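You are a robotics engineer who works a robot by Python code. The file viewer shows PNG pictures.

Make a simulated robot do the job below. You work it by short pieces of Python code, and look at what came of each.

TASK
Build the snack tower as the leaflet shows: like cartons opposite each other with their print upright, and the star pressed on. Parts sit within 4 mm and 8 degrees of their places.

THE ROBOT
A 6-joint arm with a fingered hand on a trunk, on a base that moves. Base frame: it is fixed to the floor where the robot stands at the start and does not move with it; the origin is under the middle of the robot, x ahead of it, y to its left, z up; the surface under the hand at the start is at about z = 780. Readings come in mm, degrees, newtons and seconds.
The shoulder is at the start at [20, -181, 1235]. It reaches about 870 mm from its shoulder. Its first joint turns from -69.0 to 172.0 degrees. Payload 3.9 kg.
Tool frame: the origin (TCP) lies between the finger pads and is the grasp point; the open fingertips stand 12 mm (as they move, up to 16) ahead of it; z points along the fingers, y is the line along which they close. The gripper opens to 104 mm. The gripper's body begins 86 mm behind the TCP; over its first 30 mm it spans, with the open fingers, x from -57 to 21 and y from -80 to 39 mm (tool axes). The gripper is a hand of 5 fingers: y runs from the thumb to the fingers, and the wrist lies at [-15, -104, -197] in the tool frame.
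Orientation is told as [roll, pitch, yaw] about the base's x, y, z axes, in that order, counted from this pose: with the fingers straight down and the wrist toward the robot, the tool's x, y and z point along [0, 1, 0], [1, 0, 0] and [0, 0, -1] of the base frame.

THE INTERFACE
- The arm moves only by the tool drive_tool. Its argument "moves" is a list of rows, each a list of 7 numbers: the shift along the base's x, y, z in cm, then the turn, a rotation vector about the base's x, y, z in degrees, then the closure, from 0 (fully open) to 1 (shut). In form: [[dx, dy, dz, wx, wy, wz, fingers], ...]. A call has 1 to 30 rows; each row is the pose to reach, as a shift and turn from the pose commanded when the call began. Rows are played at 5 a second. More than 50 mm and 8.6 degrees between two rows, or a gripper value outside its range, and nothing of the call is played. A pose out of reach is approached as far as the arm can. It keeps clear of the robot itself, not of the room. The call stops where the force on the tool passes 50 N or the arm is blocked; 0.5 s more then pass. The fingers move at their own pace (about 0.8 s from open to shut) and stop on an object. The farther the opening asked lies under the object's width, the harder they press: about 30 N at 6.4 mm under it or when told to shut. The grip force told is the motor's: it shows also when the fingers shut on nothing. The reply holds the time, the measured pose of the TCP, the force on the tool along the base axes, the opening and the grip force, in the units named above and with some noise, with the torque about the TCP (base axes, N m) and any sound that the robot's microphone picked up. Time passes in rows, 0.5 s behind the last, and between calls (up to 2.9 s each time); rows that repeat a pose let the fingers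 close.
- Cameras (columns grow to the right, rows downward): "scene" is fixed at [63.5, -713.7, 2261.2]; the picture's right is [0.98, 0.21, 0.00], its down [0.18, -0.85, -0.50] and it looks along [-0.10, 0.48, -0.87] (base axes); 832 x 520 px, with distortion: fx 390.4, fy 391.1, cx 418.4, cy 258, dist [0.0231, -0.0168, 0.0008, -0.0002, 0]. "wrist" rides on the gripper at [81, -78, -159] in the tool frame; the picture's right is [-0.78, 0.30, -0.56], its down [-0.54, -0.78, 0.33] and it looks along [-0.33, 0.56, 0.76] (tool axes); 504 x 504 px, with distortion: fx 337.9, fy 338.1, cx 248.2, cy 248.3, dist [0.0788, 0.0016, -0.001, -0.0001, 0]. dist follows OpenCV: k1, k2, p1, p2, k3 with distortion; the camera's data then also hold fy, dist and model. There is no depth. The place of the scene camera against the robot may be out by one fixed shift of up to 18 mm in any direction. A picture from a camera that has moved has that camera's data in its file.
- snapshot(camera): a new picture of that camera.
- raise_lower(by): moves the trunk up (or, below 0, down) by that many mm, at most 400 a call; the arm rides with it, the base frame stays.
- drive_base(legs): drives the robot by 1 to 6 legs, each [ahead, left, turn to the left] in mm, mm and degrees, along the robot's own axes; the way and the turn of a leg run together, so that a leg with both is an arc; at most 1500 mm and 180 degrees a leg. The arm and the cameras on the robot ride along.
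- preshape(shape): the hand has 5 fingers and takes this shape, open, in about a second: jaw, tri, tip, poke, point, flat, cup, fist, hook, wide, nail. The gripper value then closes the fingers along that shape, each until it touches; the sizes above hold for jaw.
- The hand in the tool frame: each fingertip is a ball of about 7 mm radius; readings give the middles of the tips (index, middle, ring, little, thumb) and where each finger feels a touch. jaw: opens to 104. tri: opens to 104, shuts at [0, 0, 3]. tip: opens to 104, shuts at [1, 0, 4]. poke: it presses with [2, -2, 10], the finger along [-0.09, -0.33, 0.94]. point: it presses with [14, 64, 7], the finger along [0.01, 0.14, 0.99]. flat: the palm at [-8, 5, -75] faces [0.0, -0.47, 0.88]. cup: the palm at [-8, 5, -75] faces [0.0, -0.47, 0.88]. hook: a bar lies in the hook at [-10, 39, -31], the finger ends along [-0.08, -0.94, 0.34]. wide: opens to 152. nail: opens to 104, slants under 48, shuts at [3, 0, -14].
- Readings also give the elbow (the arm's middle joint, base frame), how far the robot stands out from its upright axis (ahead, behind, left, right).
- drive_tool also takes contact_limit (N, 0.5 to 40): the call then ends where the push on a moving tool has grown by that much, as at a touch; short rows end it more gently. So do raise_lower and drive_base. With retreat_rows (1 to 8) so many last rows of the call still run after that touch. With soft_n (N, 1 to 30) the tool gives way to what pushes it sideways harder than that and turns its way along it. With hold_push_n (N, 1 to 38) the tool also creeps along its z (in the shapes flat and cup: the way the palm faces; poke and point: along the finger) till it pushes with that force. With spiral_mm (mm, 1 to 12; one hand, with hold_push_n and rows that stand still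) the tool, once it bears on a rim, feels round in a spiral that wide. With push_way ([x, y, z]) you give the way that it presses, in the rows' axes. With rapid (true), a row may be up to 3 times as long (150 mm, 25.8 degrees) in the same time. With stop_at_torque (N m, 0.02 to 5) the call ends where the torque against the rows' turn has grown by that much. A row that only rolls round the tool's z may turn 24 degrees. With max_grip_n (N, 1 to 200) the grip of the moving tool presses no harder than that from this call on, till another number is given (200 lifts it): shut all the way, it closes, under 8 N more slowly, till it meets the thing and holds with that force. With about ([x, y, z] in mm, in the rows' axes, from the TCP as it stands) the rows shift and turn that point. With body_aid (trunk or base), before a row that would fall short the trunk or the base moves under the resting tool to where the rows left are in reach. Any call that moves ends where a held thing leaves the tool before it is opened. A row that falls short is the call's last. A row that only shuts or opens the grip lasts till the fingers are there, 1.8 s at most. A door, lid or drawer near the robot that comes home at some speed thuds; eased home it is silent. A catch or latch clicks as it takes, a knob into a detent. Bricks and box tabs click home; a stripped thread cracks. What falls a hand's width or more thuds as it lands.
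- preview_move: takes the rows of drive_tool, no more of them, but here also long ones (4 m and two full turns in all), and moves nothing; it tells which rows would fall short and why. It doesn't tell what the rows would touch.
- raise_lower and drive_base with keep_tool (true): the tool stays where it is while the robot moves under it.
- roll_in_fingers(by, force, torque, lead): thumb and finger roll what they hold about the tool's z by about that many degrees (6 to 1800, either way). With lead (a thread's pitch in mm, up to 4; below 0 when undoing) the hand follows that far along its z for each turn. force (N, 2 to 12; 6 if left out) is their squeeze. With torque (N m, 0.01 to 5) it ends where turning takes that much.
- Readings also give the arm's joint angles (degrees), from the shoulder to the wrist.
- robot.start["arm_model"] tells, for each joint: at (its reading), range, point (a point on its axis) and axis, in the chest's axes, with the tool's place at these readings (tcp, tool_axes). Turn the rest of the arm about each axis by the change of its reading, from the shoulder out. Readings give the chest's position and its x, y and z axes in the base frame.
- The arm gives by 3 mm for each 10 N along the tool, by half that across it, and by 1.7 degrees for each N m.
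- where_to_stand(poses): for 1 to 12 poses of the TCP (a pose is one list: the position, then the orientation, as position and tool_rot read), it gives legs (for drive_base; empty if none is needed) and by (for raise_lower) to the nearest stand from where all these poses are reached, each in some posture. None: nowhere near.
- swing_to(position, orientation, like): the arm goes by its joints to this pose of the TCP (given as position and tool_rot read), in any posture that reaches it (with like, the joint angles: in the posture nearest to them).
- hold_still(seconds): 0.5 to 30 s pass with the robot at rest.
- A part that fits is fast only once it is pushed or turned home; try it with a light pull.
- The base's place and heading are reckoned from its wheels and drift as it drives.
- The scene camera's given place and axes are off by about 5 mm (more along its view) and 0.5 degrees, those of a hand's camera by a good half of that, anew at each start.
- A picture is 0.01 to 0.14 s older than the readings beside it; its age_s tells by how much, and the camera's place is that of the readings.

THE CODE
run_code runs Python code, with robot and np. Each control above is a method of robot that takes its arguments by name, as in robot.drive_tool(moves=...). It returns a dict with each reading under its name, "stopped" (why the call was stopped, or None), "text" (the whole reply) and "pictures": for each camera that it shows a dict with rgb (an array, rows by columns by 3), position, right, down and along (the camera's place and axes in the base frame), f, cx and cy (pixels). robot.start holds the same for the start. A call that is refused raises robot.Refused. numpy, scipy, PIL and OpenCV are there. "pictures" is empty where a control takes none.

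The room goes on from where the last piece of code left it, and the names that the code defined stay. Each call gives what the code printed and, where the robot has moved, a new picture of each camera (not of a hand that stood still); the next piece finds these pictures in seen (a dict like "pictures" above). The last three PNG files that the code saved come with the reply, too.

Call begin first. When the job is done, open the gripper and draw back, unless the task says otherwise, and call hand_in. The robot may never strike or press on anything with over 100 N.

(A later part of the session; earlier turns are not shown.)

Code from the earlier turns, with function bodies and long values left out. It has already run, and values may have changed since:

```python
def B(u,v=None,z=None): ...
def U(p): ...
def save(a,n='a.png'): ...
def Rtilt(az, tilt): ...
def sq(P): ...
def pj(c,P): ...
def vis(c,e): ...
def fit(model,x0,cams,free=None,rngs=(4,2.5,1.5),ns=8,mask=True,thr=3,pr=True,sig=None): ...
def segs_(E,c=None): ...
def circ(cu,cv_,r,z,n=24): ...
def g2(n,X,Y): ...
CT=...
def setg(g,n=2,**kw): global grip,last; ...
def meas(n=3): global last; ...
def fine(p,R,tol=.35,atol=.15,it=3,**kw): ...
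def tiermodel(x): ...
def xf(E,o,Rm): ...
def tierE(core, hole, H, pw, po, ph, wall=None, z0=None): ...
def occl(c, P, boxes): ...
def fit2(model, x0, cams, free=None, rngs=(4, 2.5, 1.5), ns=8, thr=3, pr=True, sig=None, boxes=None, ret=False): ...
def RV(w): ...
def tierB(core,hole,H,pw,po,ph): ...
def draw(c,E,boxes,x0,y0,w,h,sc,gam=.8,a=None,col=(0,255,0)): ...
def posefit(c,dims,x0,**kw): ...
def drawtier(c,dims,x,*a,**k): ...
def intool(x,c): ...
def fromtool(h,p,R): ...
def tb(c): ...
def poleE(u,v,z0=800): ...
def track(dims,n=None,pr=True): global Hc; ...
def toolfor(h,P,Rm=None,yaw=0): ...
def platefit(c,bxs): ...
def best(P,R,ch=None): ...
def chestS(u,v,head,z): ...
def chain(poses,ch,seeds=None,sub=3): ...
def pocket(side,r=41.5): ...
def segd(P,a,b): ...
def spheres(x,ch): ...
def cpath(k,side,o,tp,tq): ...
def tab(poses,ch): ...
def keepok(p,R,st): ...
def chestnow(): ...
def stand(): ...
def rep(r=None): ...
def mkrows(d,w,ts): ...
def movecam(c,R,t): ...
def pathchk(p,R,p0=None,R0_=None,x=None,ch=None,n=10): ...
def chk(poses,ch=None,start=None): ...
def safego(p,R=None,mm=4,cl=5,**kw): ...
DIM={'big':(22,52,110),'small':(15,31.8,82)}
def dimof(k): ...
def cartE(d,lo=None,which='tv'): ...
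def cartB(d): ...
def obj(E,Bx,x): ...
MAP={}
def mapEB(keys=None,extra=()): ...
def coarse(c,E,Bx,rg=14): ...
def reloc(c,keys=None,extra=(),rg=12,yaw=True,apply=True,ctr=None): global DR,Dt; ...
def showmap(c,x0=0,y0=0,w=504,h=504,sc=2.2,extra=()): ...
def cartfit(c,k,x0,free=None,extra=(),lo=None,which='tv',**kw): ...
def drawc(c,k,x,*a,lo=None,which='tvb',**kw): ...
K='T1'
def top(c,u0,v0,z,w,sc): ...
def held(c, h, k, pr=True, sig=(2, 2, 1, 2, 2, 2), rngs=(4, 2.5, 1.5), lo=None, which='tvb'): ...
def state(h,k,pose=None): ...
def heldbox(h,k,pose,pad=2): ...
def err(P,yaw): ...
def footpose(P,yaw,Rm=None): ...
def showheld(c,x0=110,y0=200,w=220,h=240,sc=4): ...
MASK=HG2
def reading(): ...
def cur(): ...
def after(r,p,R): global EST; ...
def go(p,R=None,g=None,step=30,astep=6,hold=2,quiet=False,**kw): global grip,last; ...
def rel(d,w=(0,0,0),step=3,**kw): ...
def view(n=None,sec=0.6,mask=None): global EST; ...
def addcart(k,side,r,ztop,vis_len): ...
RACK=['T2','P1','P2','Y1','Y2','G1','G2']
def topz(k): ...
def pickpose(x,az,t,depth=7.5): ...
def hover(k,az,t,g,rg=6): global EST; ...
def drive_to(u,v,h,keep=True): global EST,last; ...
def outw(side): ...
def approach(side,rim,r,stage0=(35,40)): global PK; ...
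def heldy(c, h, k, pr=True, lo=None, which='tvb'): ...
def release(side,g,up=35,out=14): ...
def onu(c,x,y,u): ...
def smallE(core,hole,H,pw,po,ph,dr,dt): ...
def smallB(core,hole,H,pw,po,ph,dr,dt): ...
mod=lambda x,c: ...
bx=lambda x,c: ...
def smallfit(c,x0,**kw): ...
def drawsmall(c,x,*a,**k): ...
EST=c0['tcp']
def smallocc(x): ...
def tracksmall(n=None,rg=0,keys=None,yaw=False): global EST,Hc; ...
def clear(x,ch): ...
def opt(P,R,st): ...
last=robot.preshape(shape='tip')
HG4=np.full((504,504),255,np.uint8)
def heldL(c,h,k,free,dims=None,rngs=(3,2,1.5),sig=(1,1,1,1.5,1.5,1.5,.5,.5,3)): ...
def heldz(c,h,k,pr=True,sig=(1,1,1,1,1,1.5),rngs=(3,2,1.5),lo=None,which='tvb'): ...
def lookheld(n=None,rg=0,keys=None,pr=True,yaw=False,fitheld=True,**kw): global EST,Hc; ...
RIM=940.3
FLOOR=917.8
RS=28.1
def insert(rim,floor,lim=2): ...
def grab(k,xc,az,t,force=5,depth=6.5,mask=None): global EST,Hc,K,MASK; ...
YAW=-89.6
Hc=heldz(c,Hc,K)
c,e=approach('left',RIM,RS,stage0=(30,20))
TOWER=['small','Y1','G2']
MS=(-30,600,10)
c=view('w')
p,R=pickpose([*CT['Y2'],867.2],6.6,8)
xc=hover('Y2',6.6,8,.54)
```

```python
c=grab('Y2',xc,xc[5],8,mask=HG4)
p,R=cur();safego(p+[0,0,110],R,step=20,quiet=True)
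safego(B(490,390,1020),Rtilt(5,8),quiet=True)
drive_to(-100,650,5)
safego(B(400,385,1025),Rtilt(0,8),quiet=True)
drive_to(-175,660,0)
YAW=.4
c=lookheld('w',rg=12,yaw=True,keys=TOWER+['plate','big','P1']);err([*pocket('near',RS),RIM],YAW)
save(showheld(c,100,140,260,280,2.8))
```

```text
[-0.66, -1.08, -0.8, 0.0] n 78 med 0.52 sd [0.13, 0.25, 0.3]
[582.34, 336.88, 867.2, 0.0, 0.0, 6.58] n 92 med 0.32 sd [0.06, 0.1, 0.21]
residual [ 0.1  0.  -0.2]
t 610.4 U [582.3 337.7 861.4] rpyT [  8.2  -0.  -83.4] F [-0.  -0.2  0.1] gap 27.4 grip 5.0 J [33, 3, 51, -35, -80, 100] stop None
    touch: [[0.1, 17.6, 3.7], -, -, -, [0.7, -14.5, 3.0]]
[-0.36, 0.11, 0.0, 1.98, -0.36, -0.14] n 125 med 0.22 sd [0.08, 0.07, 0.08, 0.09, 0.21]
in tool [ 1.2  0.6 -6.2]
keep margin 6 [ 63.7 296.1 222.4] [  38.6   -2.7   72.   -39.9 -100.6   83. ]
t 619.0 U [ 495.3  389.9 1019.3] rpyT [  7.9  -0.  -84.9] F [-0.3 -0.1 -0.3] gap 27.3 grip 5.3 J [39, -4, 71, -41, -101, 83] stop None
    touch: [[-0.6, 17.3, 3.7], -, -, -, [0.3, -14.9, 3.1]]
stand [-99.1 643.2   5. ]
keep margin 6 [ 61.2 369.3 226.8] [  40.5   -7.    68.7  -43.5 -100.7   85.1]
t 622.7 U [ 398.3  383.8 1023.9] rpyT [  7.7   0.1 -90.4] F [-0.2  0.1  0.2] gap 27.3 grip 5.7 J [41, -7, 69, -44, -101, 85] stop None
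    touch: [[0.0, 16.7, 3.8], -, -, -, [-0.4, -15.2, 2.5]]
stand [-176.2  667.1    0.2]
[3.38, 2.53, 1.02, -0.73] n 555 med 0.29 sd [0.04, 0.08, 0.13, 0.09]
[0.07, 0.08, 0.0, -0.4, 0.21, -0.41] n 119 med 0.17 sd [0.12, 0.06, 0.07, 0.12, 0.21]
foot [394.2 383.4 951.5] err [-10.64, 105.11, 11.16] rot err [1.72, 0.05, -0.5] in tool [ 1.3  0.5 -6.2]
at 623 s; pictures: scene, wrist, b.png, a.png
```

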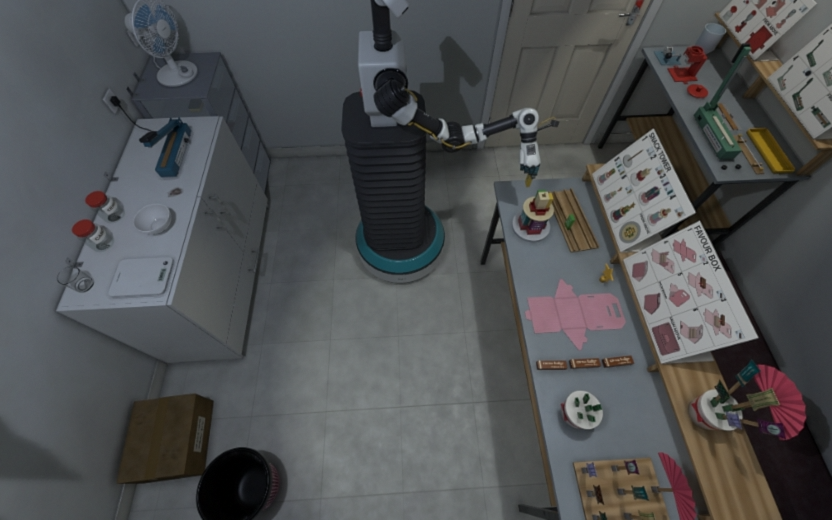

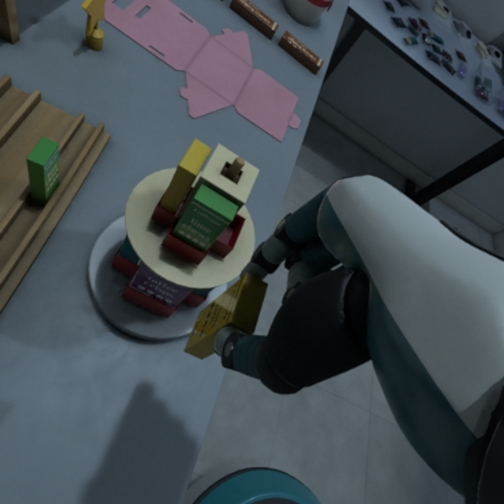

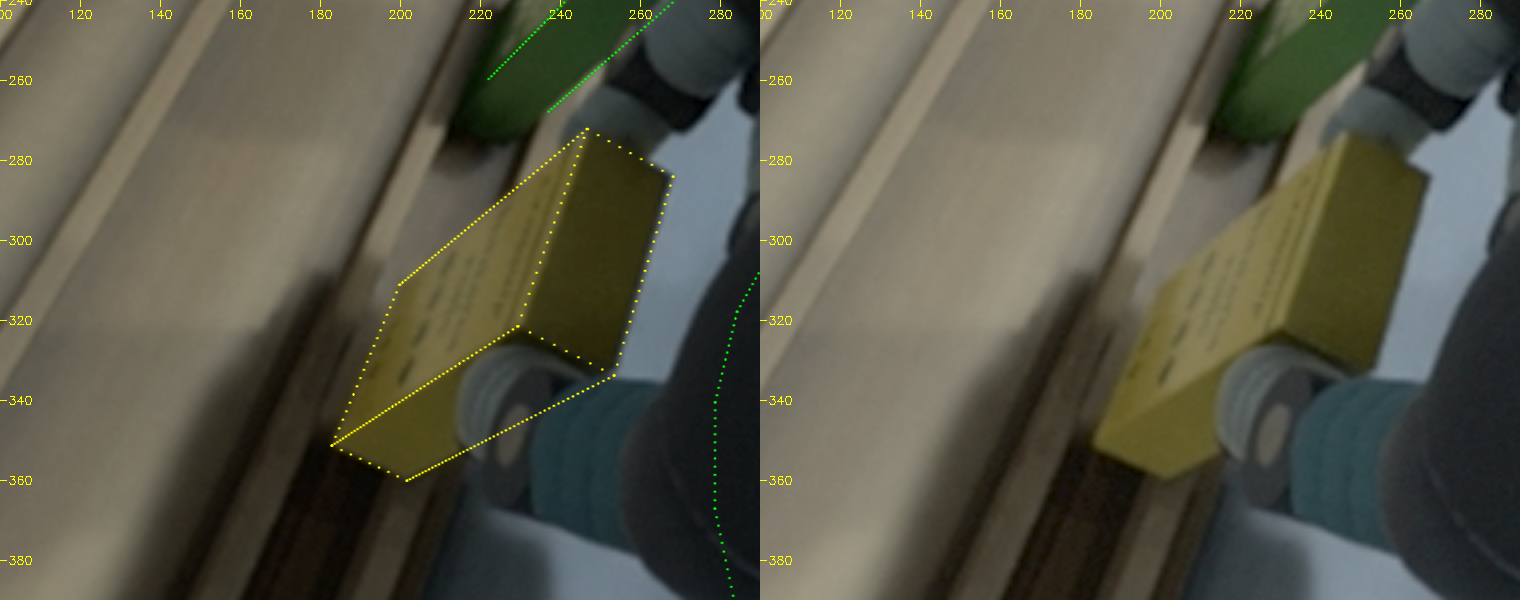

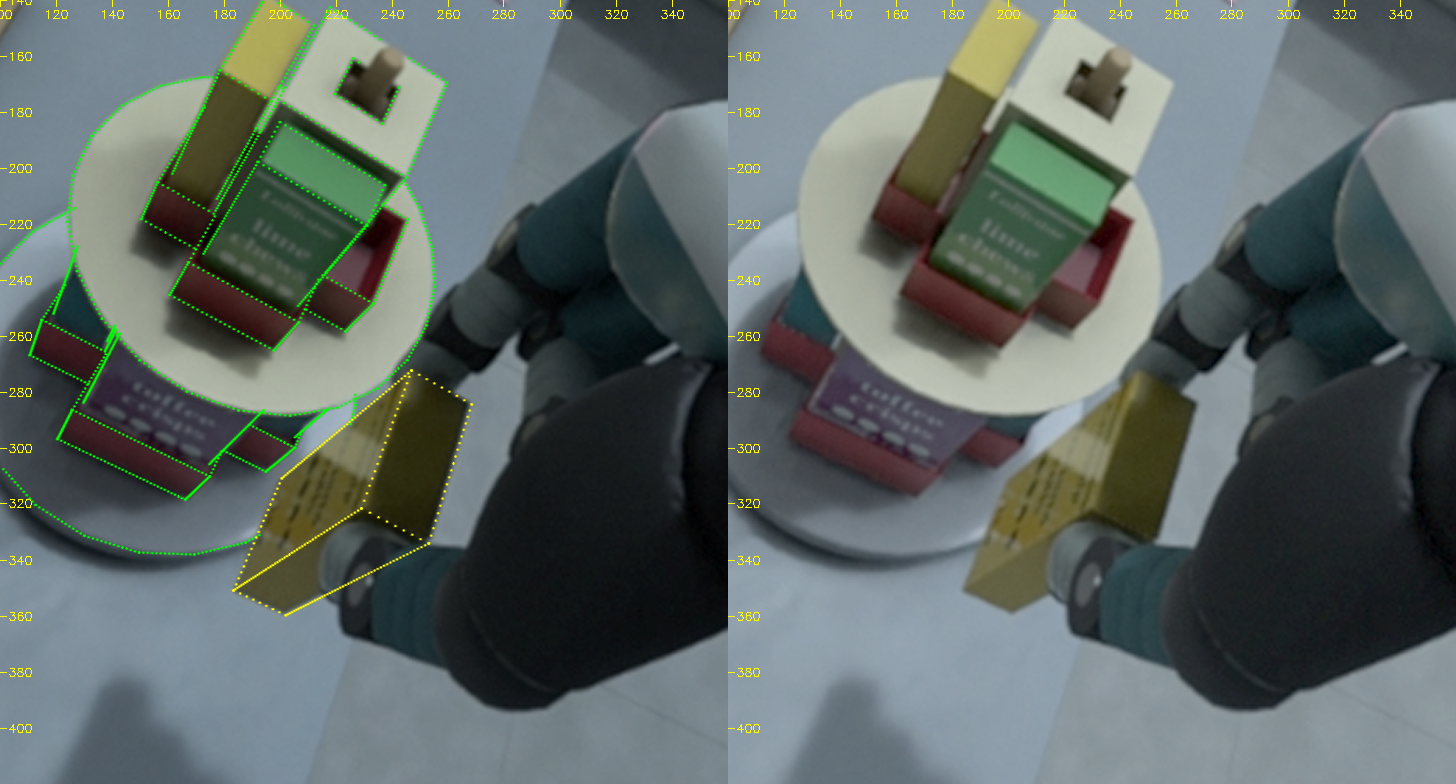

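```python
safego(*footpose([372,330,960],YAW),step=15,quiet=True)
c,e=approach('near',RIM,RS,stage0=(30,20))
save(showheld(c,130,230,170,160,4.4),'b.png')
if np.abs(e[:2]).max()<1.5:
    ok=insert(RIM,FLOOR)
    c=view(mask=MASK);save(showheld(c,130,230,170,160,4.4))
```

```text
[1.08, 0.69, -0.88, 0.17] n 388 med 0.28 sd [0.03, 0.04, 0.12, 0.09]
[-0.33, -0.05, 0.0, 0.06, -0.34, 0.46] n 119 med 0.15 sd [0.09, 0.06, 0.07, 0.1, 0.24]
foot [374.3 278.5 959.6] err [-30.49, 0.19, 19.33] rot err [0.14, -0.08, 0.16] in tool [ 0.9  0.5 -6.2]
[-0.91, -1.16, -0.43, -0.09] n 348 med 0.31 sd [0.03, 0.04, 0.14, 0.09]
[0.14, 0.01, 0.0, 0.41, 0.54, 0.43] n 104 med 0.24 sd [0.1, 0.06, 0.09, 0.18, 0.25]
foot [399.9 279.8 950.4] err [-4.88, 1.42, 10.14] rot err [0.47, 0.41, 0.71] in tool [ 1.1  0.5 -6.2]
[-0.35, 0.42, 0.71, 0.27] n 361 med 0.33 sd [0.03, 0.05, 0.14, 0.09]
[0.01, 0.04, 0.0, -0.15, -1.14, -1.28] n 78 med 0.26 sd [0.09, 0.07, 0.11, 0.25, 0.42]
foot [405.6 277.9 944.3] err [0.8, -0.42, 3.96] rot err [0.03, -1.05, -1.26] in tool [ 1.1  0.5 -6.2]
[-0.42, 1.36, 0.55, 0.0] n 347 med 0.31 sd [0.03, 0.04, 0.13]
foot [404.1 277.5 944. ] err [-0.73, -0.85, 3.72] rot err [-0.32, -0.1, -0.16] in tool [ 1.1  0.5 -6.2]
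t 636.8 U [ 407.1  277.4 1003.6] rpyT [  7.1  -2.2 -88.9] F [ 0.  -0.2 -0.3] gap 27.3 grip 5.2 J [42, 4, 63, -36, -94, 83] stop None
    touch: [[-0.3, 16.4, 4.4], -, -, -, [-0.2, -15.5, 3.4]]
t 638.6 U [407.4 277.  993.3] rpyT [  7.   -2.2 -88.8] F [-0.4 -0.2  0.2] gap 27.3 grip 4.7 J [41, 4, 62, -36, -93, 84] stop None
    touch: [[-0.1, 16.8, 4.4], -, -, -, [0.0, -15.5, 3.6]]
t 640.9 U [406.8 277.4 989.6] rpyT [  7.1  -2.1 -88.9] F [-0.   1.1  1.1] gap 27.3 grip 5.1 J [41, 4, 61, -35, -92, 84] stop stopped in row 9: the force on the tool changed by as much as was asked; the commanded pose now lies on the row's line, as far along as the tool got
    touch: [[0.5, 16.7, 4.0], -, -, -, [-0.1, -14.8, 2.7]]
[0.23, -1.92, -0.41, 0.0] n 329 med 0.28 sd [0.03, 0.04, 0.1]
foot [404.8 278.4 918.4] err [-0.03, 0.11, 0.61] rot err [-0.34, 0.04, -0.05] in tool [ 1.1  0.5 -6.2]
at 642 s; pictures: scene, wrist, b.png, a.png
```

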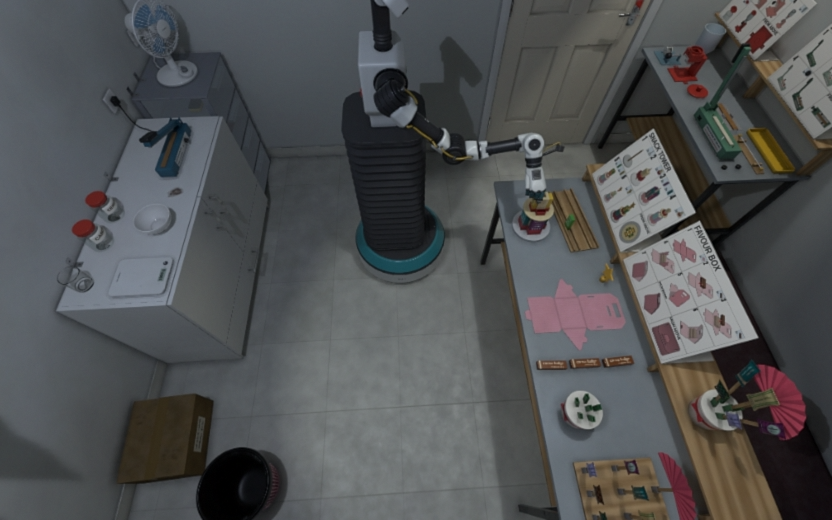

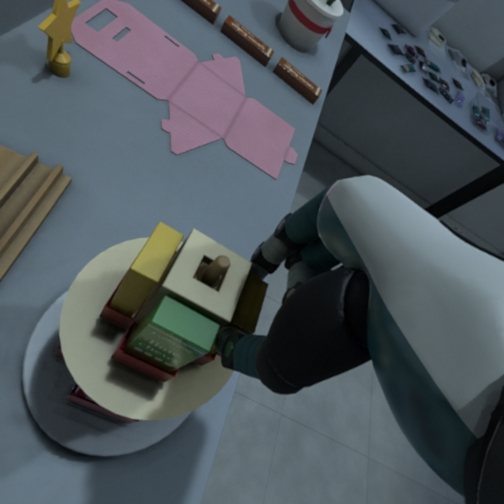

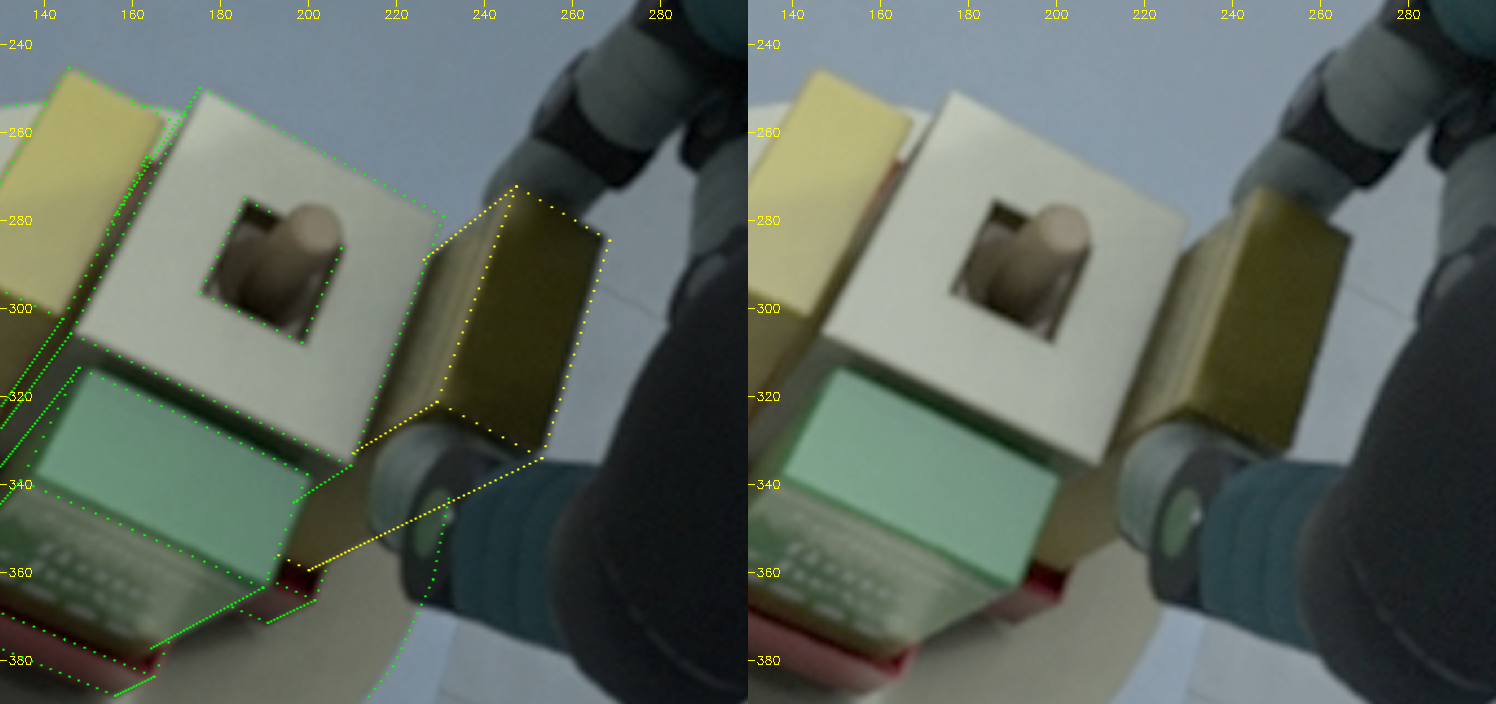

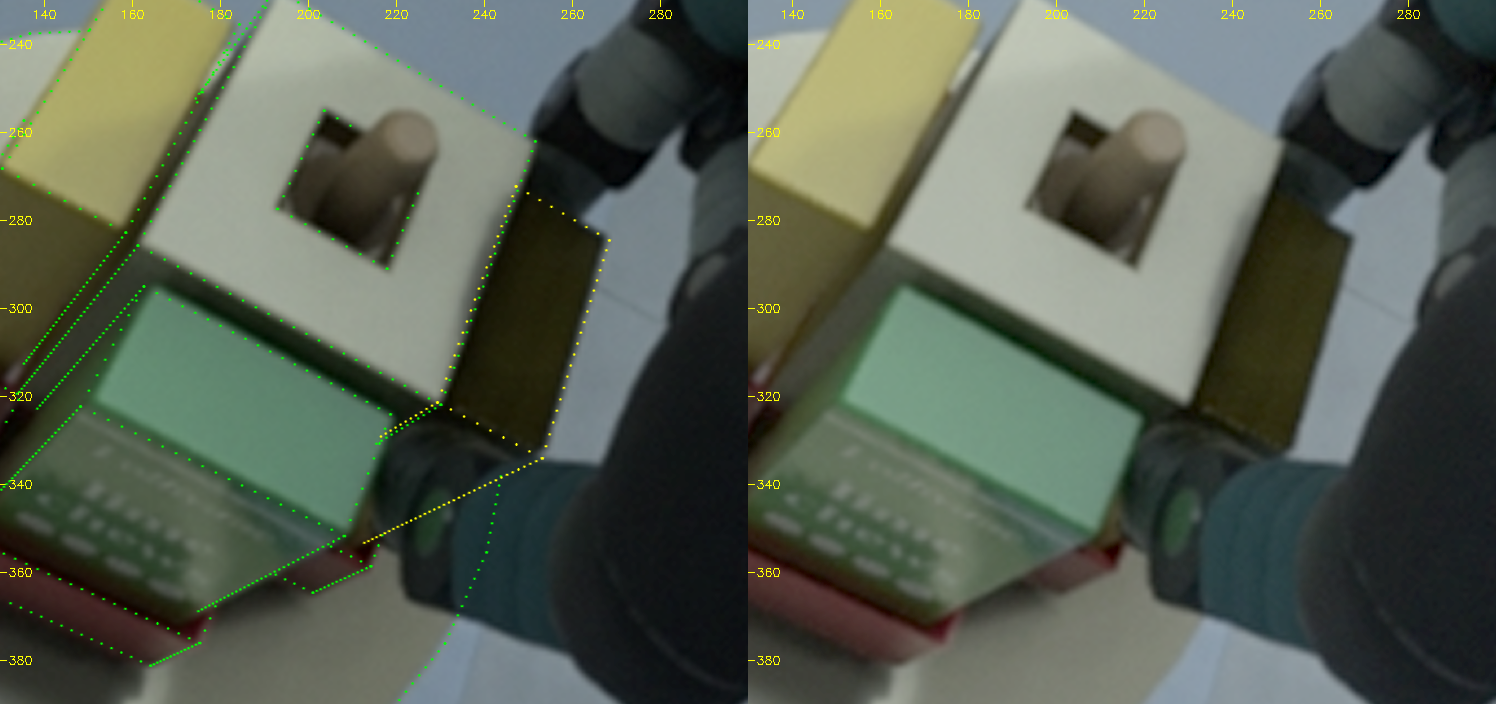

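```python
release('near',.53,out=8)
addcart('Y2','near',RS,996.5,52);TOWER=['small','Y1','G2','Y2']
safego(B(390,290,1075),Rtilt(25,12),quiet=True)
safego(B(450,300,1080),Rtilt(60,15),quiet=True)
drive_to(*MS)
safego(B(540,300,1060),Rtilt(45,8),quiet=True)
c=view('w');reloc(c,RACK+TOWER+['plate'],rg=14);save(showmap(c),'b.png')
p,R=pickpose([*CT['G1'],867.2],6.6,5)
chk([(p+[0,0,150],R),(p,R)])
safego(p+[0,0,150],R,g=.54,quiet=True)
xc=hover('G1',6.6,5,.54)
```

```text
t 644.3 U [406.2 279.6 990.4] rpyT [  7.1  -2.2 -88.8] F [-0.1  0.1  0.2] gap 48.6 grip 0.0 J [41, 4, 62, -35, -92, 84] stop None
keep margin -99 [ 85.7 335.2 251.6] [-12.1  70.2 132.1  32.7 -74.8  87.7]
Traceback (most recent call last):
  File "code93", line 6, in <module>
    drive_to(*MS)
    ~~~~~~~~^^^^^
  File "code53", line 11, in drive_to
    print('keep margin',round(mm),cl,x);assert mm>5 and cl.min()>15
                                               ^^^^^^^^^^^^^^^^^^^^
AssertionError
at 650 s; pictures: scene, wrist
```

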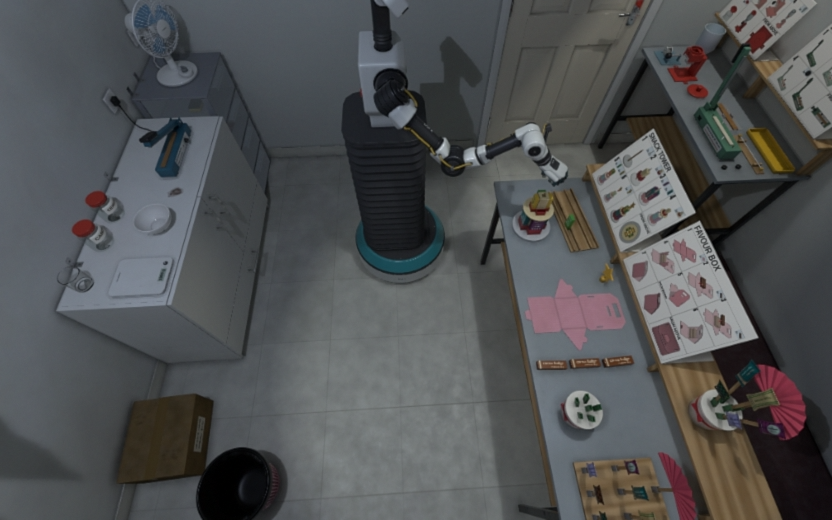

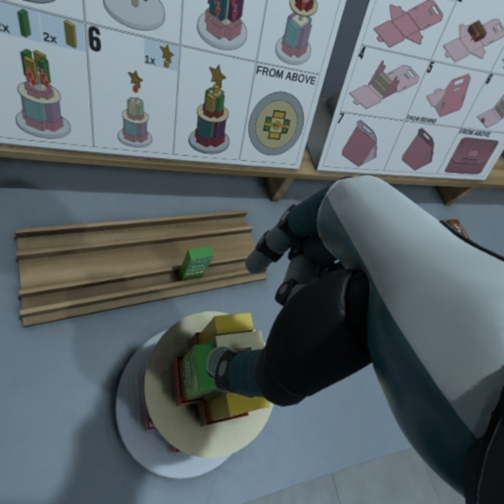

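```python
safego(B(520,300,1070),Rtilt(50,12),quiet=True)
drive_to(*MS)
c=view('w');reloc(c,RACK+TOWER+['plate'],rg=14);save(showmap(c),'b.png')
p,R=pickpose([*CT['G1'],867.2],6.6,5)
chk([(B(580,265,1060),Rtilt(25,5)),(p+[0,0,150],R),(p,R)])
safego(B(580,265,1060),Rtilt(25,5),quiet=True)
safego(p+[0,0,150],R,g=.54,quiet=True)
xc=hover('G1',6.6,5,.54)
```

```text
keep margin 16 [ 93.4 274.7 234. ] [ 18.7  27.4 112.6   6.  -98.8  55.5]
t 655.9 U [ 518.5  292.6 1068.2] rpyT [ 12.3   0.1 -40.3] F [ 0.6 -0.6 -0.8] gap 48.6 grip 0.0 J [20, 25, 113, 4, -100, 54] stop None
stand [-29.  597.4   9.2]
[0.25, -1.4, 0.09, 0.43] n 247 med 0.36 sd [0.06, 0.08, 0.2, 0.05]
  -> [ 580.  265. 1060.] margin 14 clear [91.0, 229.0, 229.0] [38, 14, 82, -21, -100, 61]
  -> [ 591.   257.7 1009.7] margin 16 clear [86.0, 200.0, 255.0] [42, 11, 64, -28, -97, 81]
  -> [591.  257.7 859.7] margin 20 clear [31.0, 125.0, 105.0] [39, 9, 39, -31, -74, 96]
t 661.8 U [589.8 257.2 903.3] rpyT [  4.8  -0.  -83.5] F [ 0.2 -0.  -0.1] gap 47.1 grip 0.0 J [38, 10, 52, -29, -83, 90] stop None
[-2.86, -0.89, -3.19, 0.0] n 57 med 0.11 sd [0.24, 0.33, 0.76]
[591.39, 257.01, 867.2, 0.0, 0.0, 6.01] n 95 med 0.12 sd [0.06, 0.06, 0.26]
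at 662 s; pictures: scene, wrist, b.png, a.png
```

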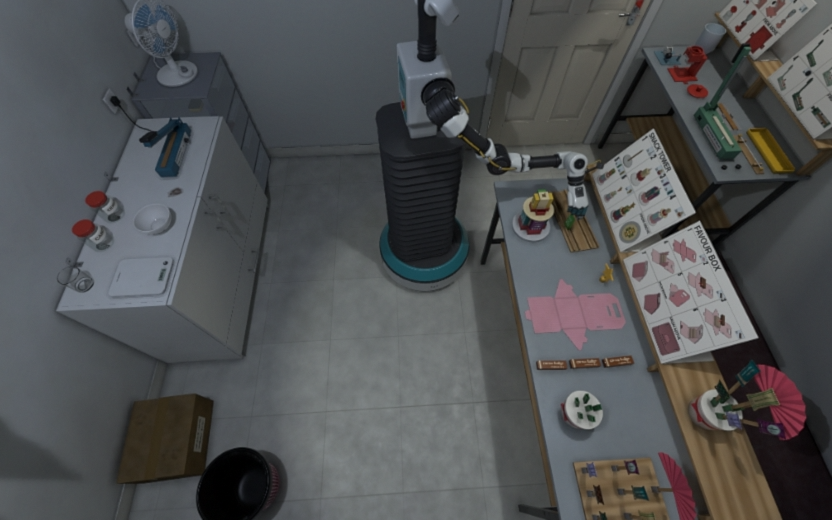

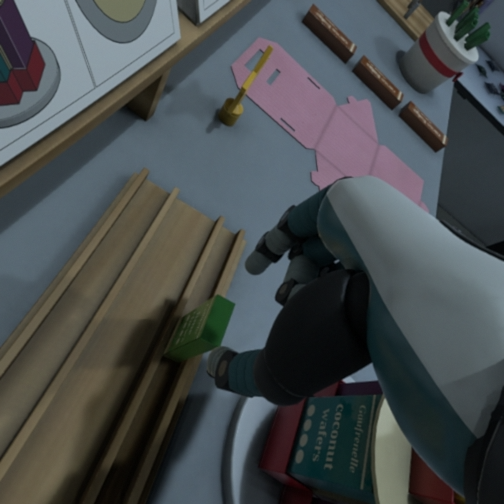

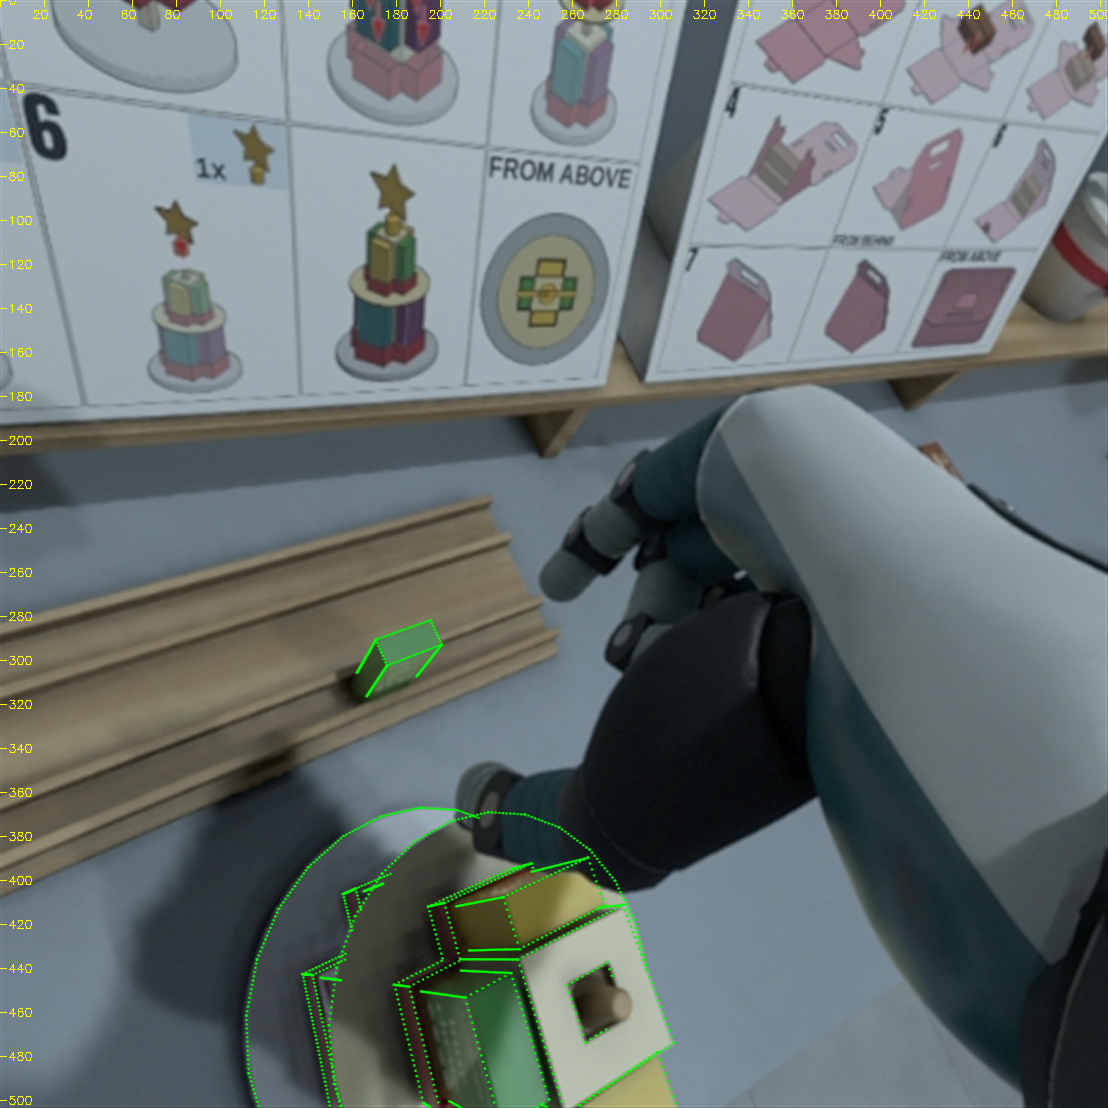

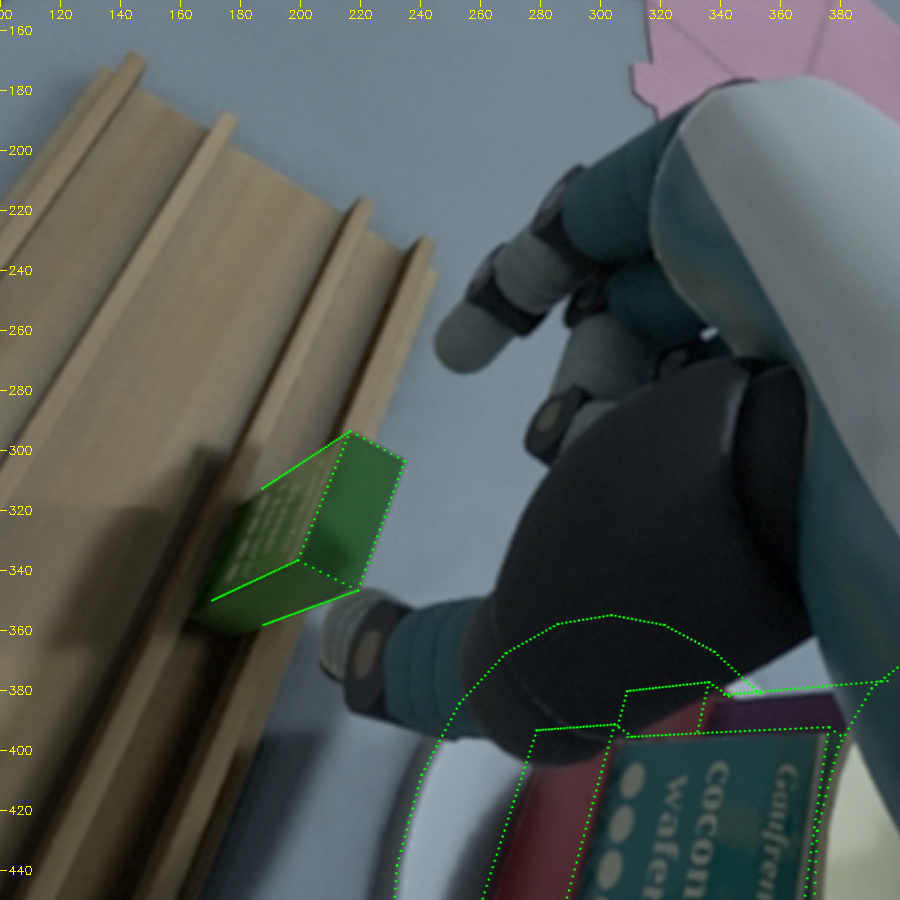

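```python
RACK=['G1','plate','big','T1']
c=view('h');reloc(c,RACK,rg=4,yaw=False);EST=c['tcp']
xc=cartfit(c,'G1',[*CT['G1'],867.2,0,0,6.3],free=[0,1,5],lo=53,sig=[1,1,1,1,1,.7])
c=grab('G1',xc,xc[5],5,mask=HG4)
p,R=cur();safego(p+[0,0,150],R,step=20,quiet=True)
safego(B(540,200,1035),Rtilt(70,5),quiet=True)
drive_to(-85,640,2)
safego(B(450,185,1035),Rtilt(90,5),quiet=True)
YAW=90.4
c=lookheld('w',rg=12,yaw=True,keys=TOWER+['plate']);err([*pocket('right',RS),RIM],YAW)
save(showheld(c,0,200,280,240,2.7))
```

```text
[0.92, 1.31, 2.99, 0.0] n 128 med 0.33 sd [0.12, 0.08, 0.24]
[591.48, 257.11, 867.2, 0.0, 0.0, 5.36] n 95 med 0.25 sd [0.06, 0.07, 0.27]
[0.28, -0.45, -0.7, 0.0] n 116 med 0.4 sd [0.14, 0.09, 0.22]
[591.57, 257.03, 867.2, 0.0, 0.0, 5.43] n 97 med 0.4 sd [0.07, 0.07, 0.24]
residual [-0.6 -0.6 -0.3]
t 668.4 U [592.1 258.6 860.3] rpyT [  5.1  -0.  -84.5] F [ 0.  -0.1 -0.1] gap 24.2 grip 5.2 J [39, 9, 41, -31, -76, 96] stop None
    touch: [[1.2, 13.0, 5.7], -, -, -, [0.2, -19.5, 2.8]]
[-0.99, 2.22, 0.0, -0.98, -0.78, -0.34] n 103 med 0.24 sd [0.06, 0.15, 0.13, 0.08, 0.27]
in tool [-0.6 -1.1 -6.3]
keep margin 36 [ 73.6 229.5 279.3] [ 41.2  27.2  69.1  18.6 -75.1  13.4]
t 679.0 U [ 542.6  202.1 1035.4] rpyT [  5.4   0.  -19.7] F [-0.3  0.6 -0.6] gap 24.4 grip 4.9 J [41, 27, 72, 18, -76, 14] stop None
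    touch: [[0.1, 13.4, 4.6], -, -, -, [0.2, -19.3, 2.1]]
stand [-83.6 638.9   2.3]
[2.64, 1.2, -0.92, -0.94] n 344 med 0.34 sd [0.06, 0.03, 0.18, 0.08]
[-1.3, -0.25, 0.0, -0.06, -0.94, 0.11] n 112 med 0.15 sd [0.09, 0.06, 0.08, 0.09, 0.2]
foot [449.9 183.2 963.9] err [16.99, -67.05, 23.63] rot err [0.52, -2.08, -0.05] in tool [-0.8 -2.4 -6.4]
at 681 s; pictures: scene, wrist, b.png, a.png
```

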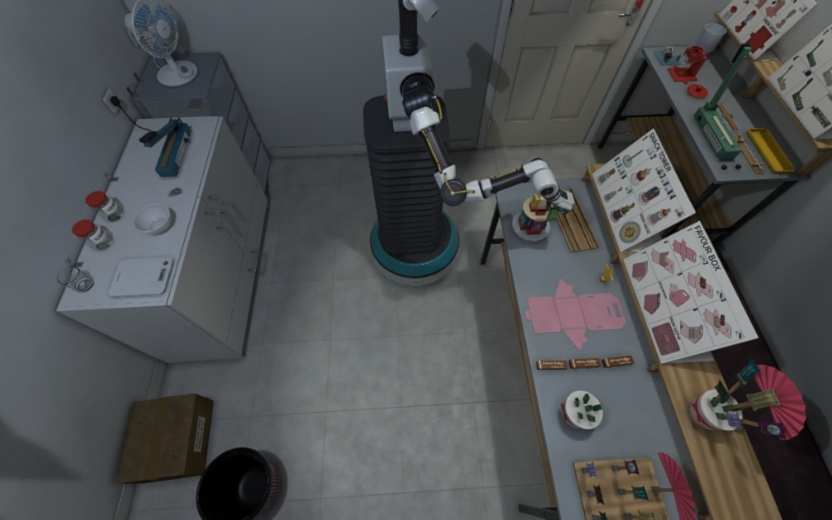

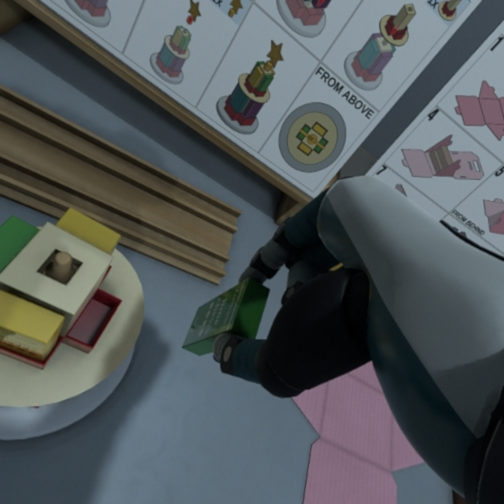

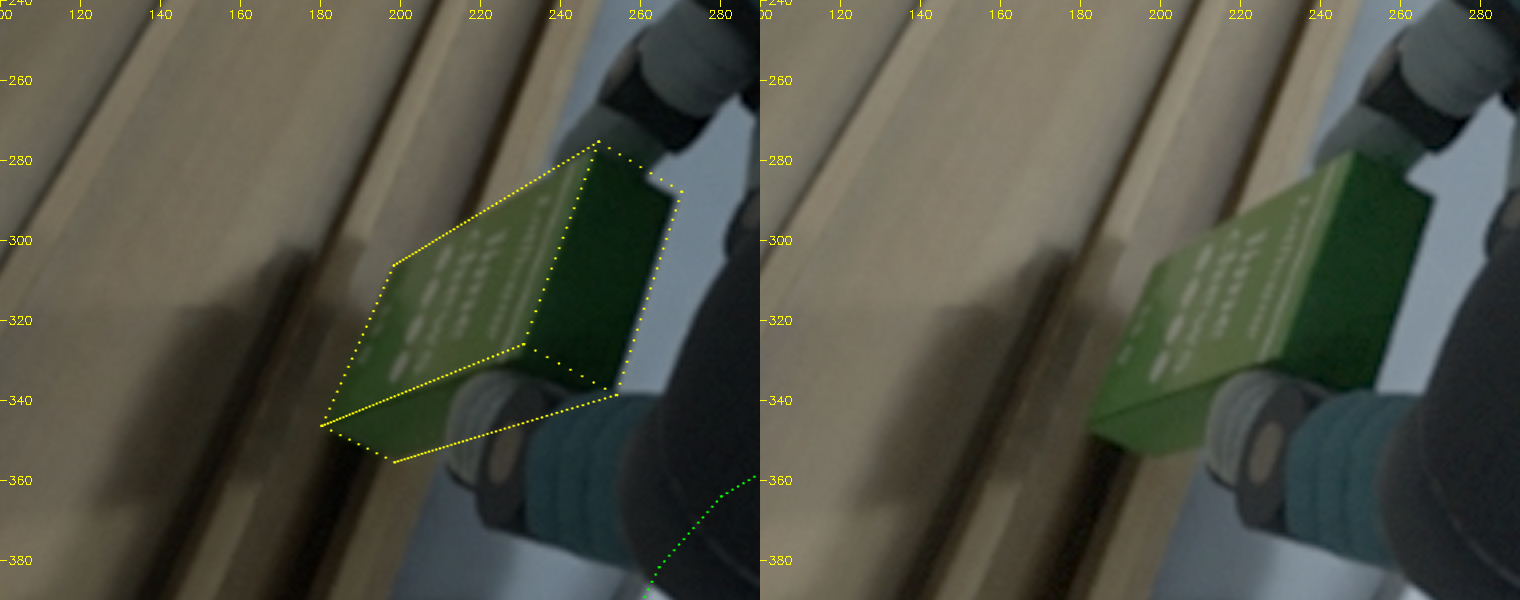

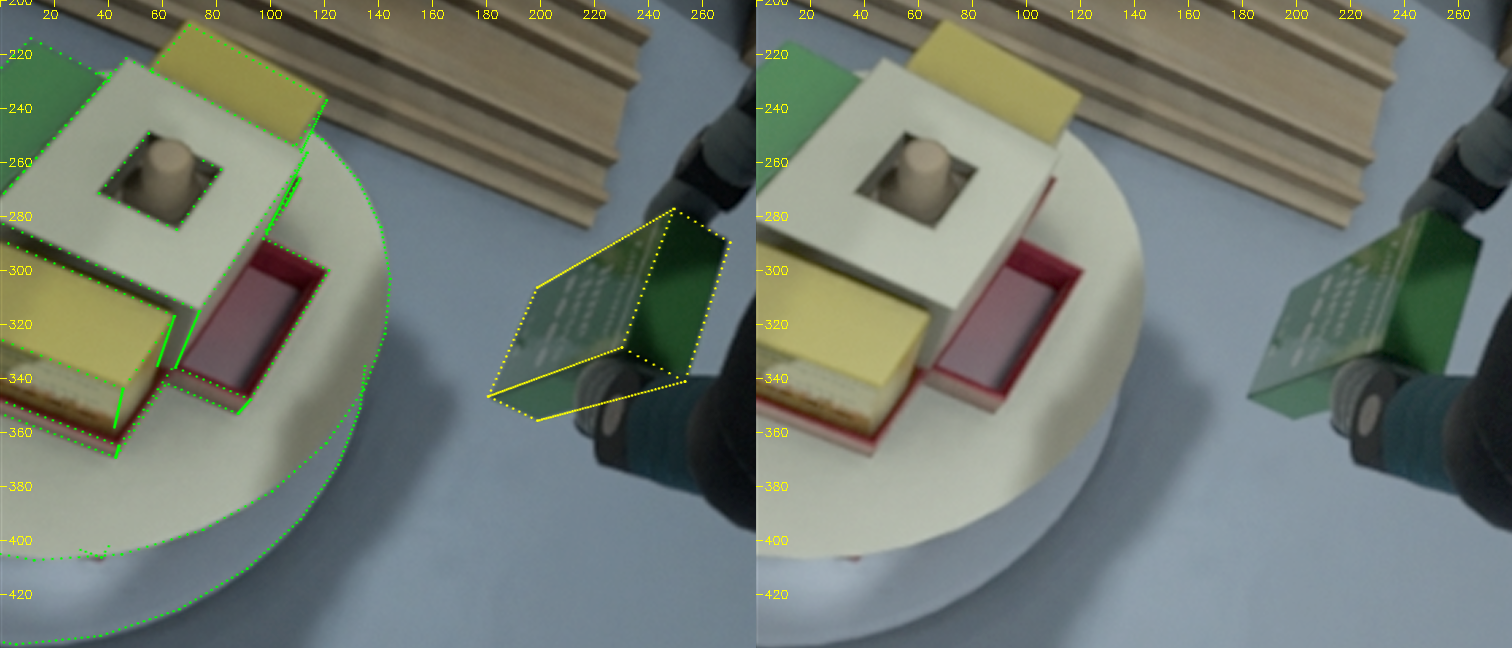

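```python
Hc=heldz(c,Hc,K,rngs=(4,2.5,1.5),sig=(2,2,1,2,2,2));err([*pocket('right',RS),RIM],YAW)
save(showheld(c,160,250,130,130,5.8),'c.png')
c,e=approach('right',RIM,RS,stage0=(30,20))
save(showheld(c,130,230,170,160,4.4),'b.png')
```

```text
[-0.01, 0.0, 0.0, -0.0, -0.01, 0.0] n 112 med 0.15 sd [0.09, 0.06, 0.08, 0.09, 0.2]
foot [449.9 183.2 963.9] err [17.0, -67.05, 23.63] rot err [0.52, -2.08, -0.05] in tool [-0.8 -2.4 -6.4]
[0.07, 0.81, 1.57, 0.33] n 414 med 0.26 sd [0.03, 0.03, 0.12, 0.07]
[0.35, 0.41, 0.0, 0.15, 0.62, -0.22] n 107 med 0.19 sd [0.1, 0.1, 0.1, 0.1, 0.23]
foot [432.7 220.9 958.8] err [-0.19, -29.29, 18.46] rot err [0.33, 0.68, -0.36] in tool [-0.4 -2.  -6.3]
[-0.75, -0.31, -0.55, 0.14] n 411 med 0.25 sd [0.04, 0.03, 0.13, 0.07]
[0.37, -0.52, 0.0, -0.5, 0.59, 1.76] n 84 med 0.28 sd [0.11, 0.1, 0.21, 0.17, 0.28]
foot [431.8 244.4 952.6] err [-1.05, -5.82, 12.29] rot err [-0.55, 0.85, 1.81] in tool [-0.9 -1.7 -6.4]
[-0.55, 0.12, -0.96, 0.06] n 395 med 0.29 sd [0.04, 0.03, 0.12, 0.07]
[0.21, 0.01, 0.0, 1.22, 0.37, -0.93] n 62 med 0.25 sd [0.1, 0.07, 0.29, 0.18, 0.49]
foot [432.1 251.3 944. ] err [-0.8, 1.08, 3.71] rot err [1.39, 0.35, -1.03] in tool [-0.9 -1.5 -6.4]
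at 687 s; pictures: scene, wrist, c.png, b.png
```

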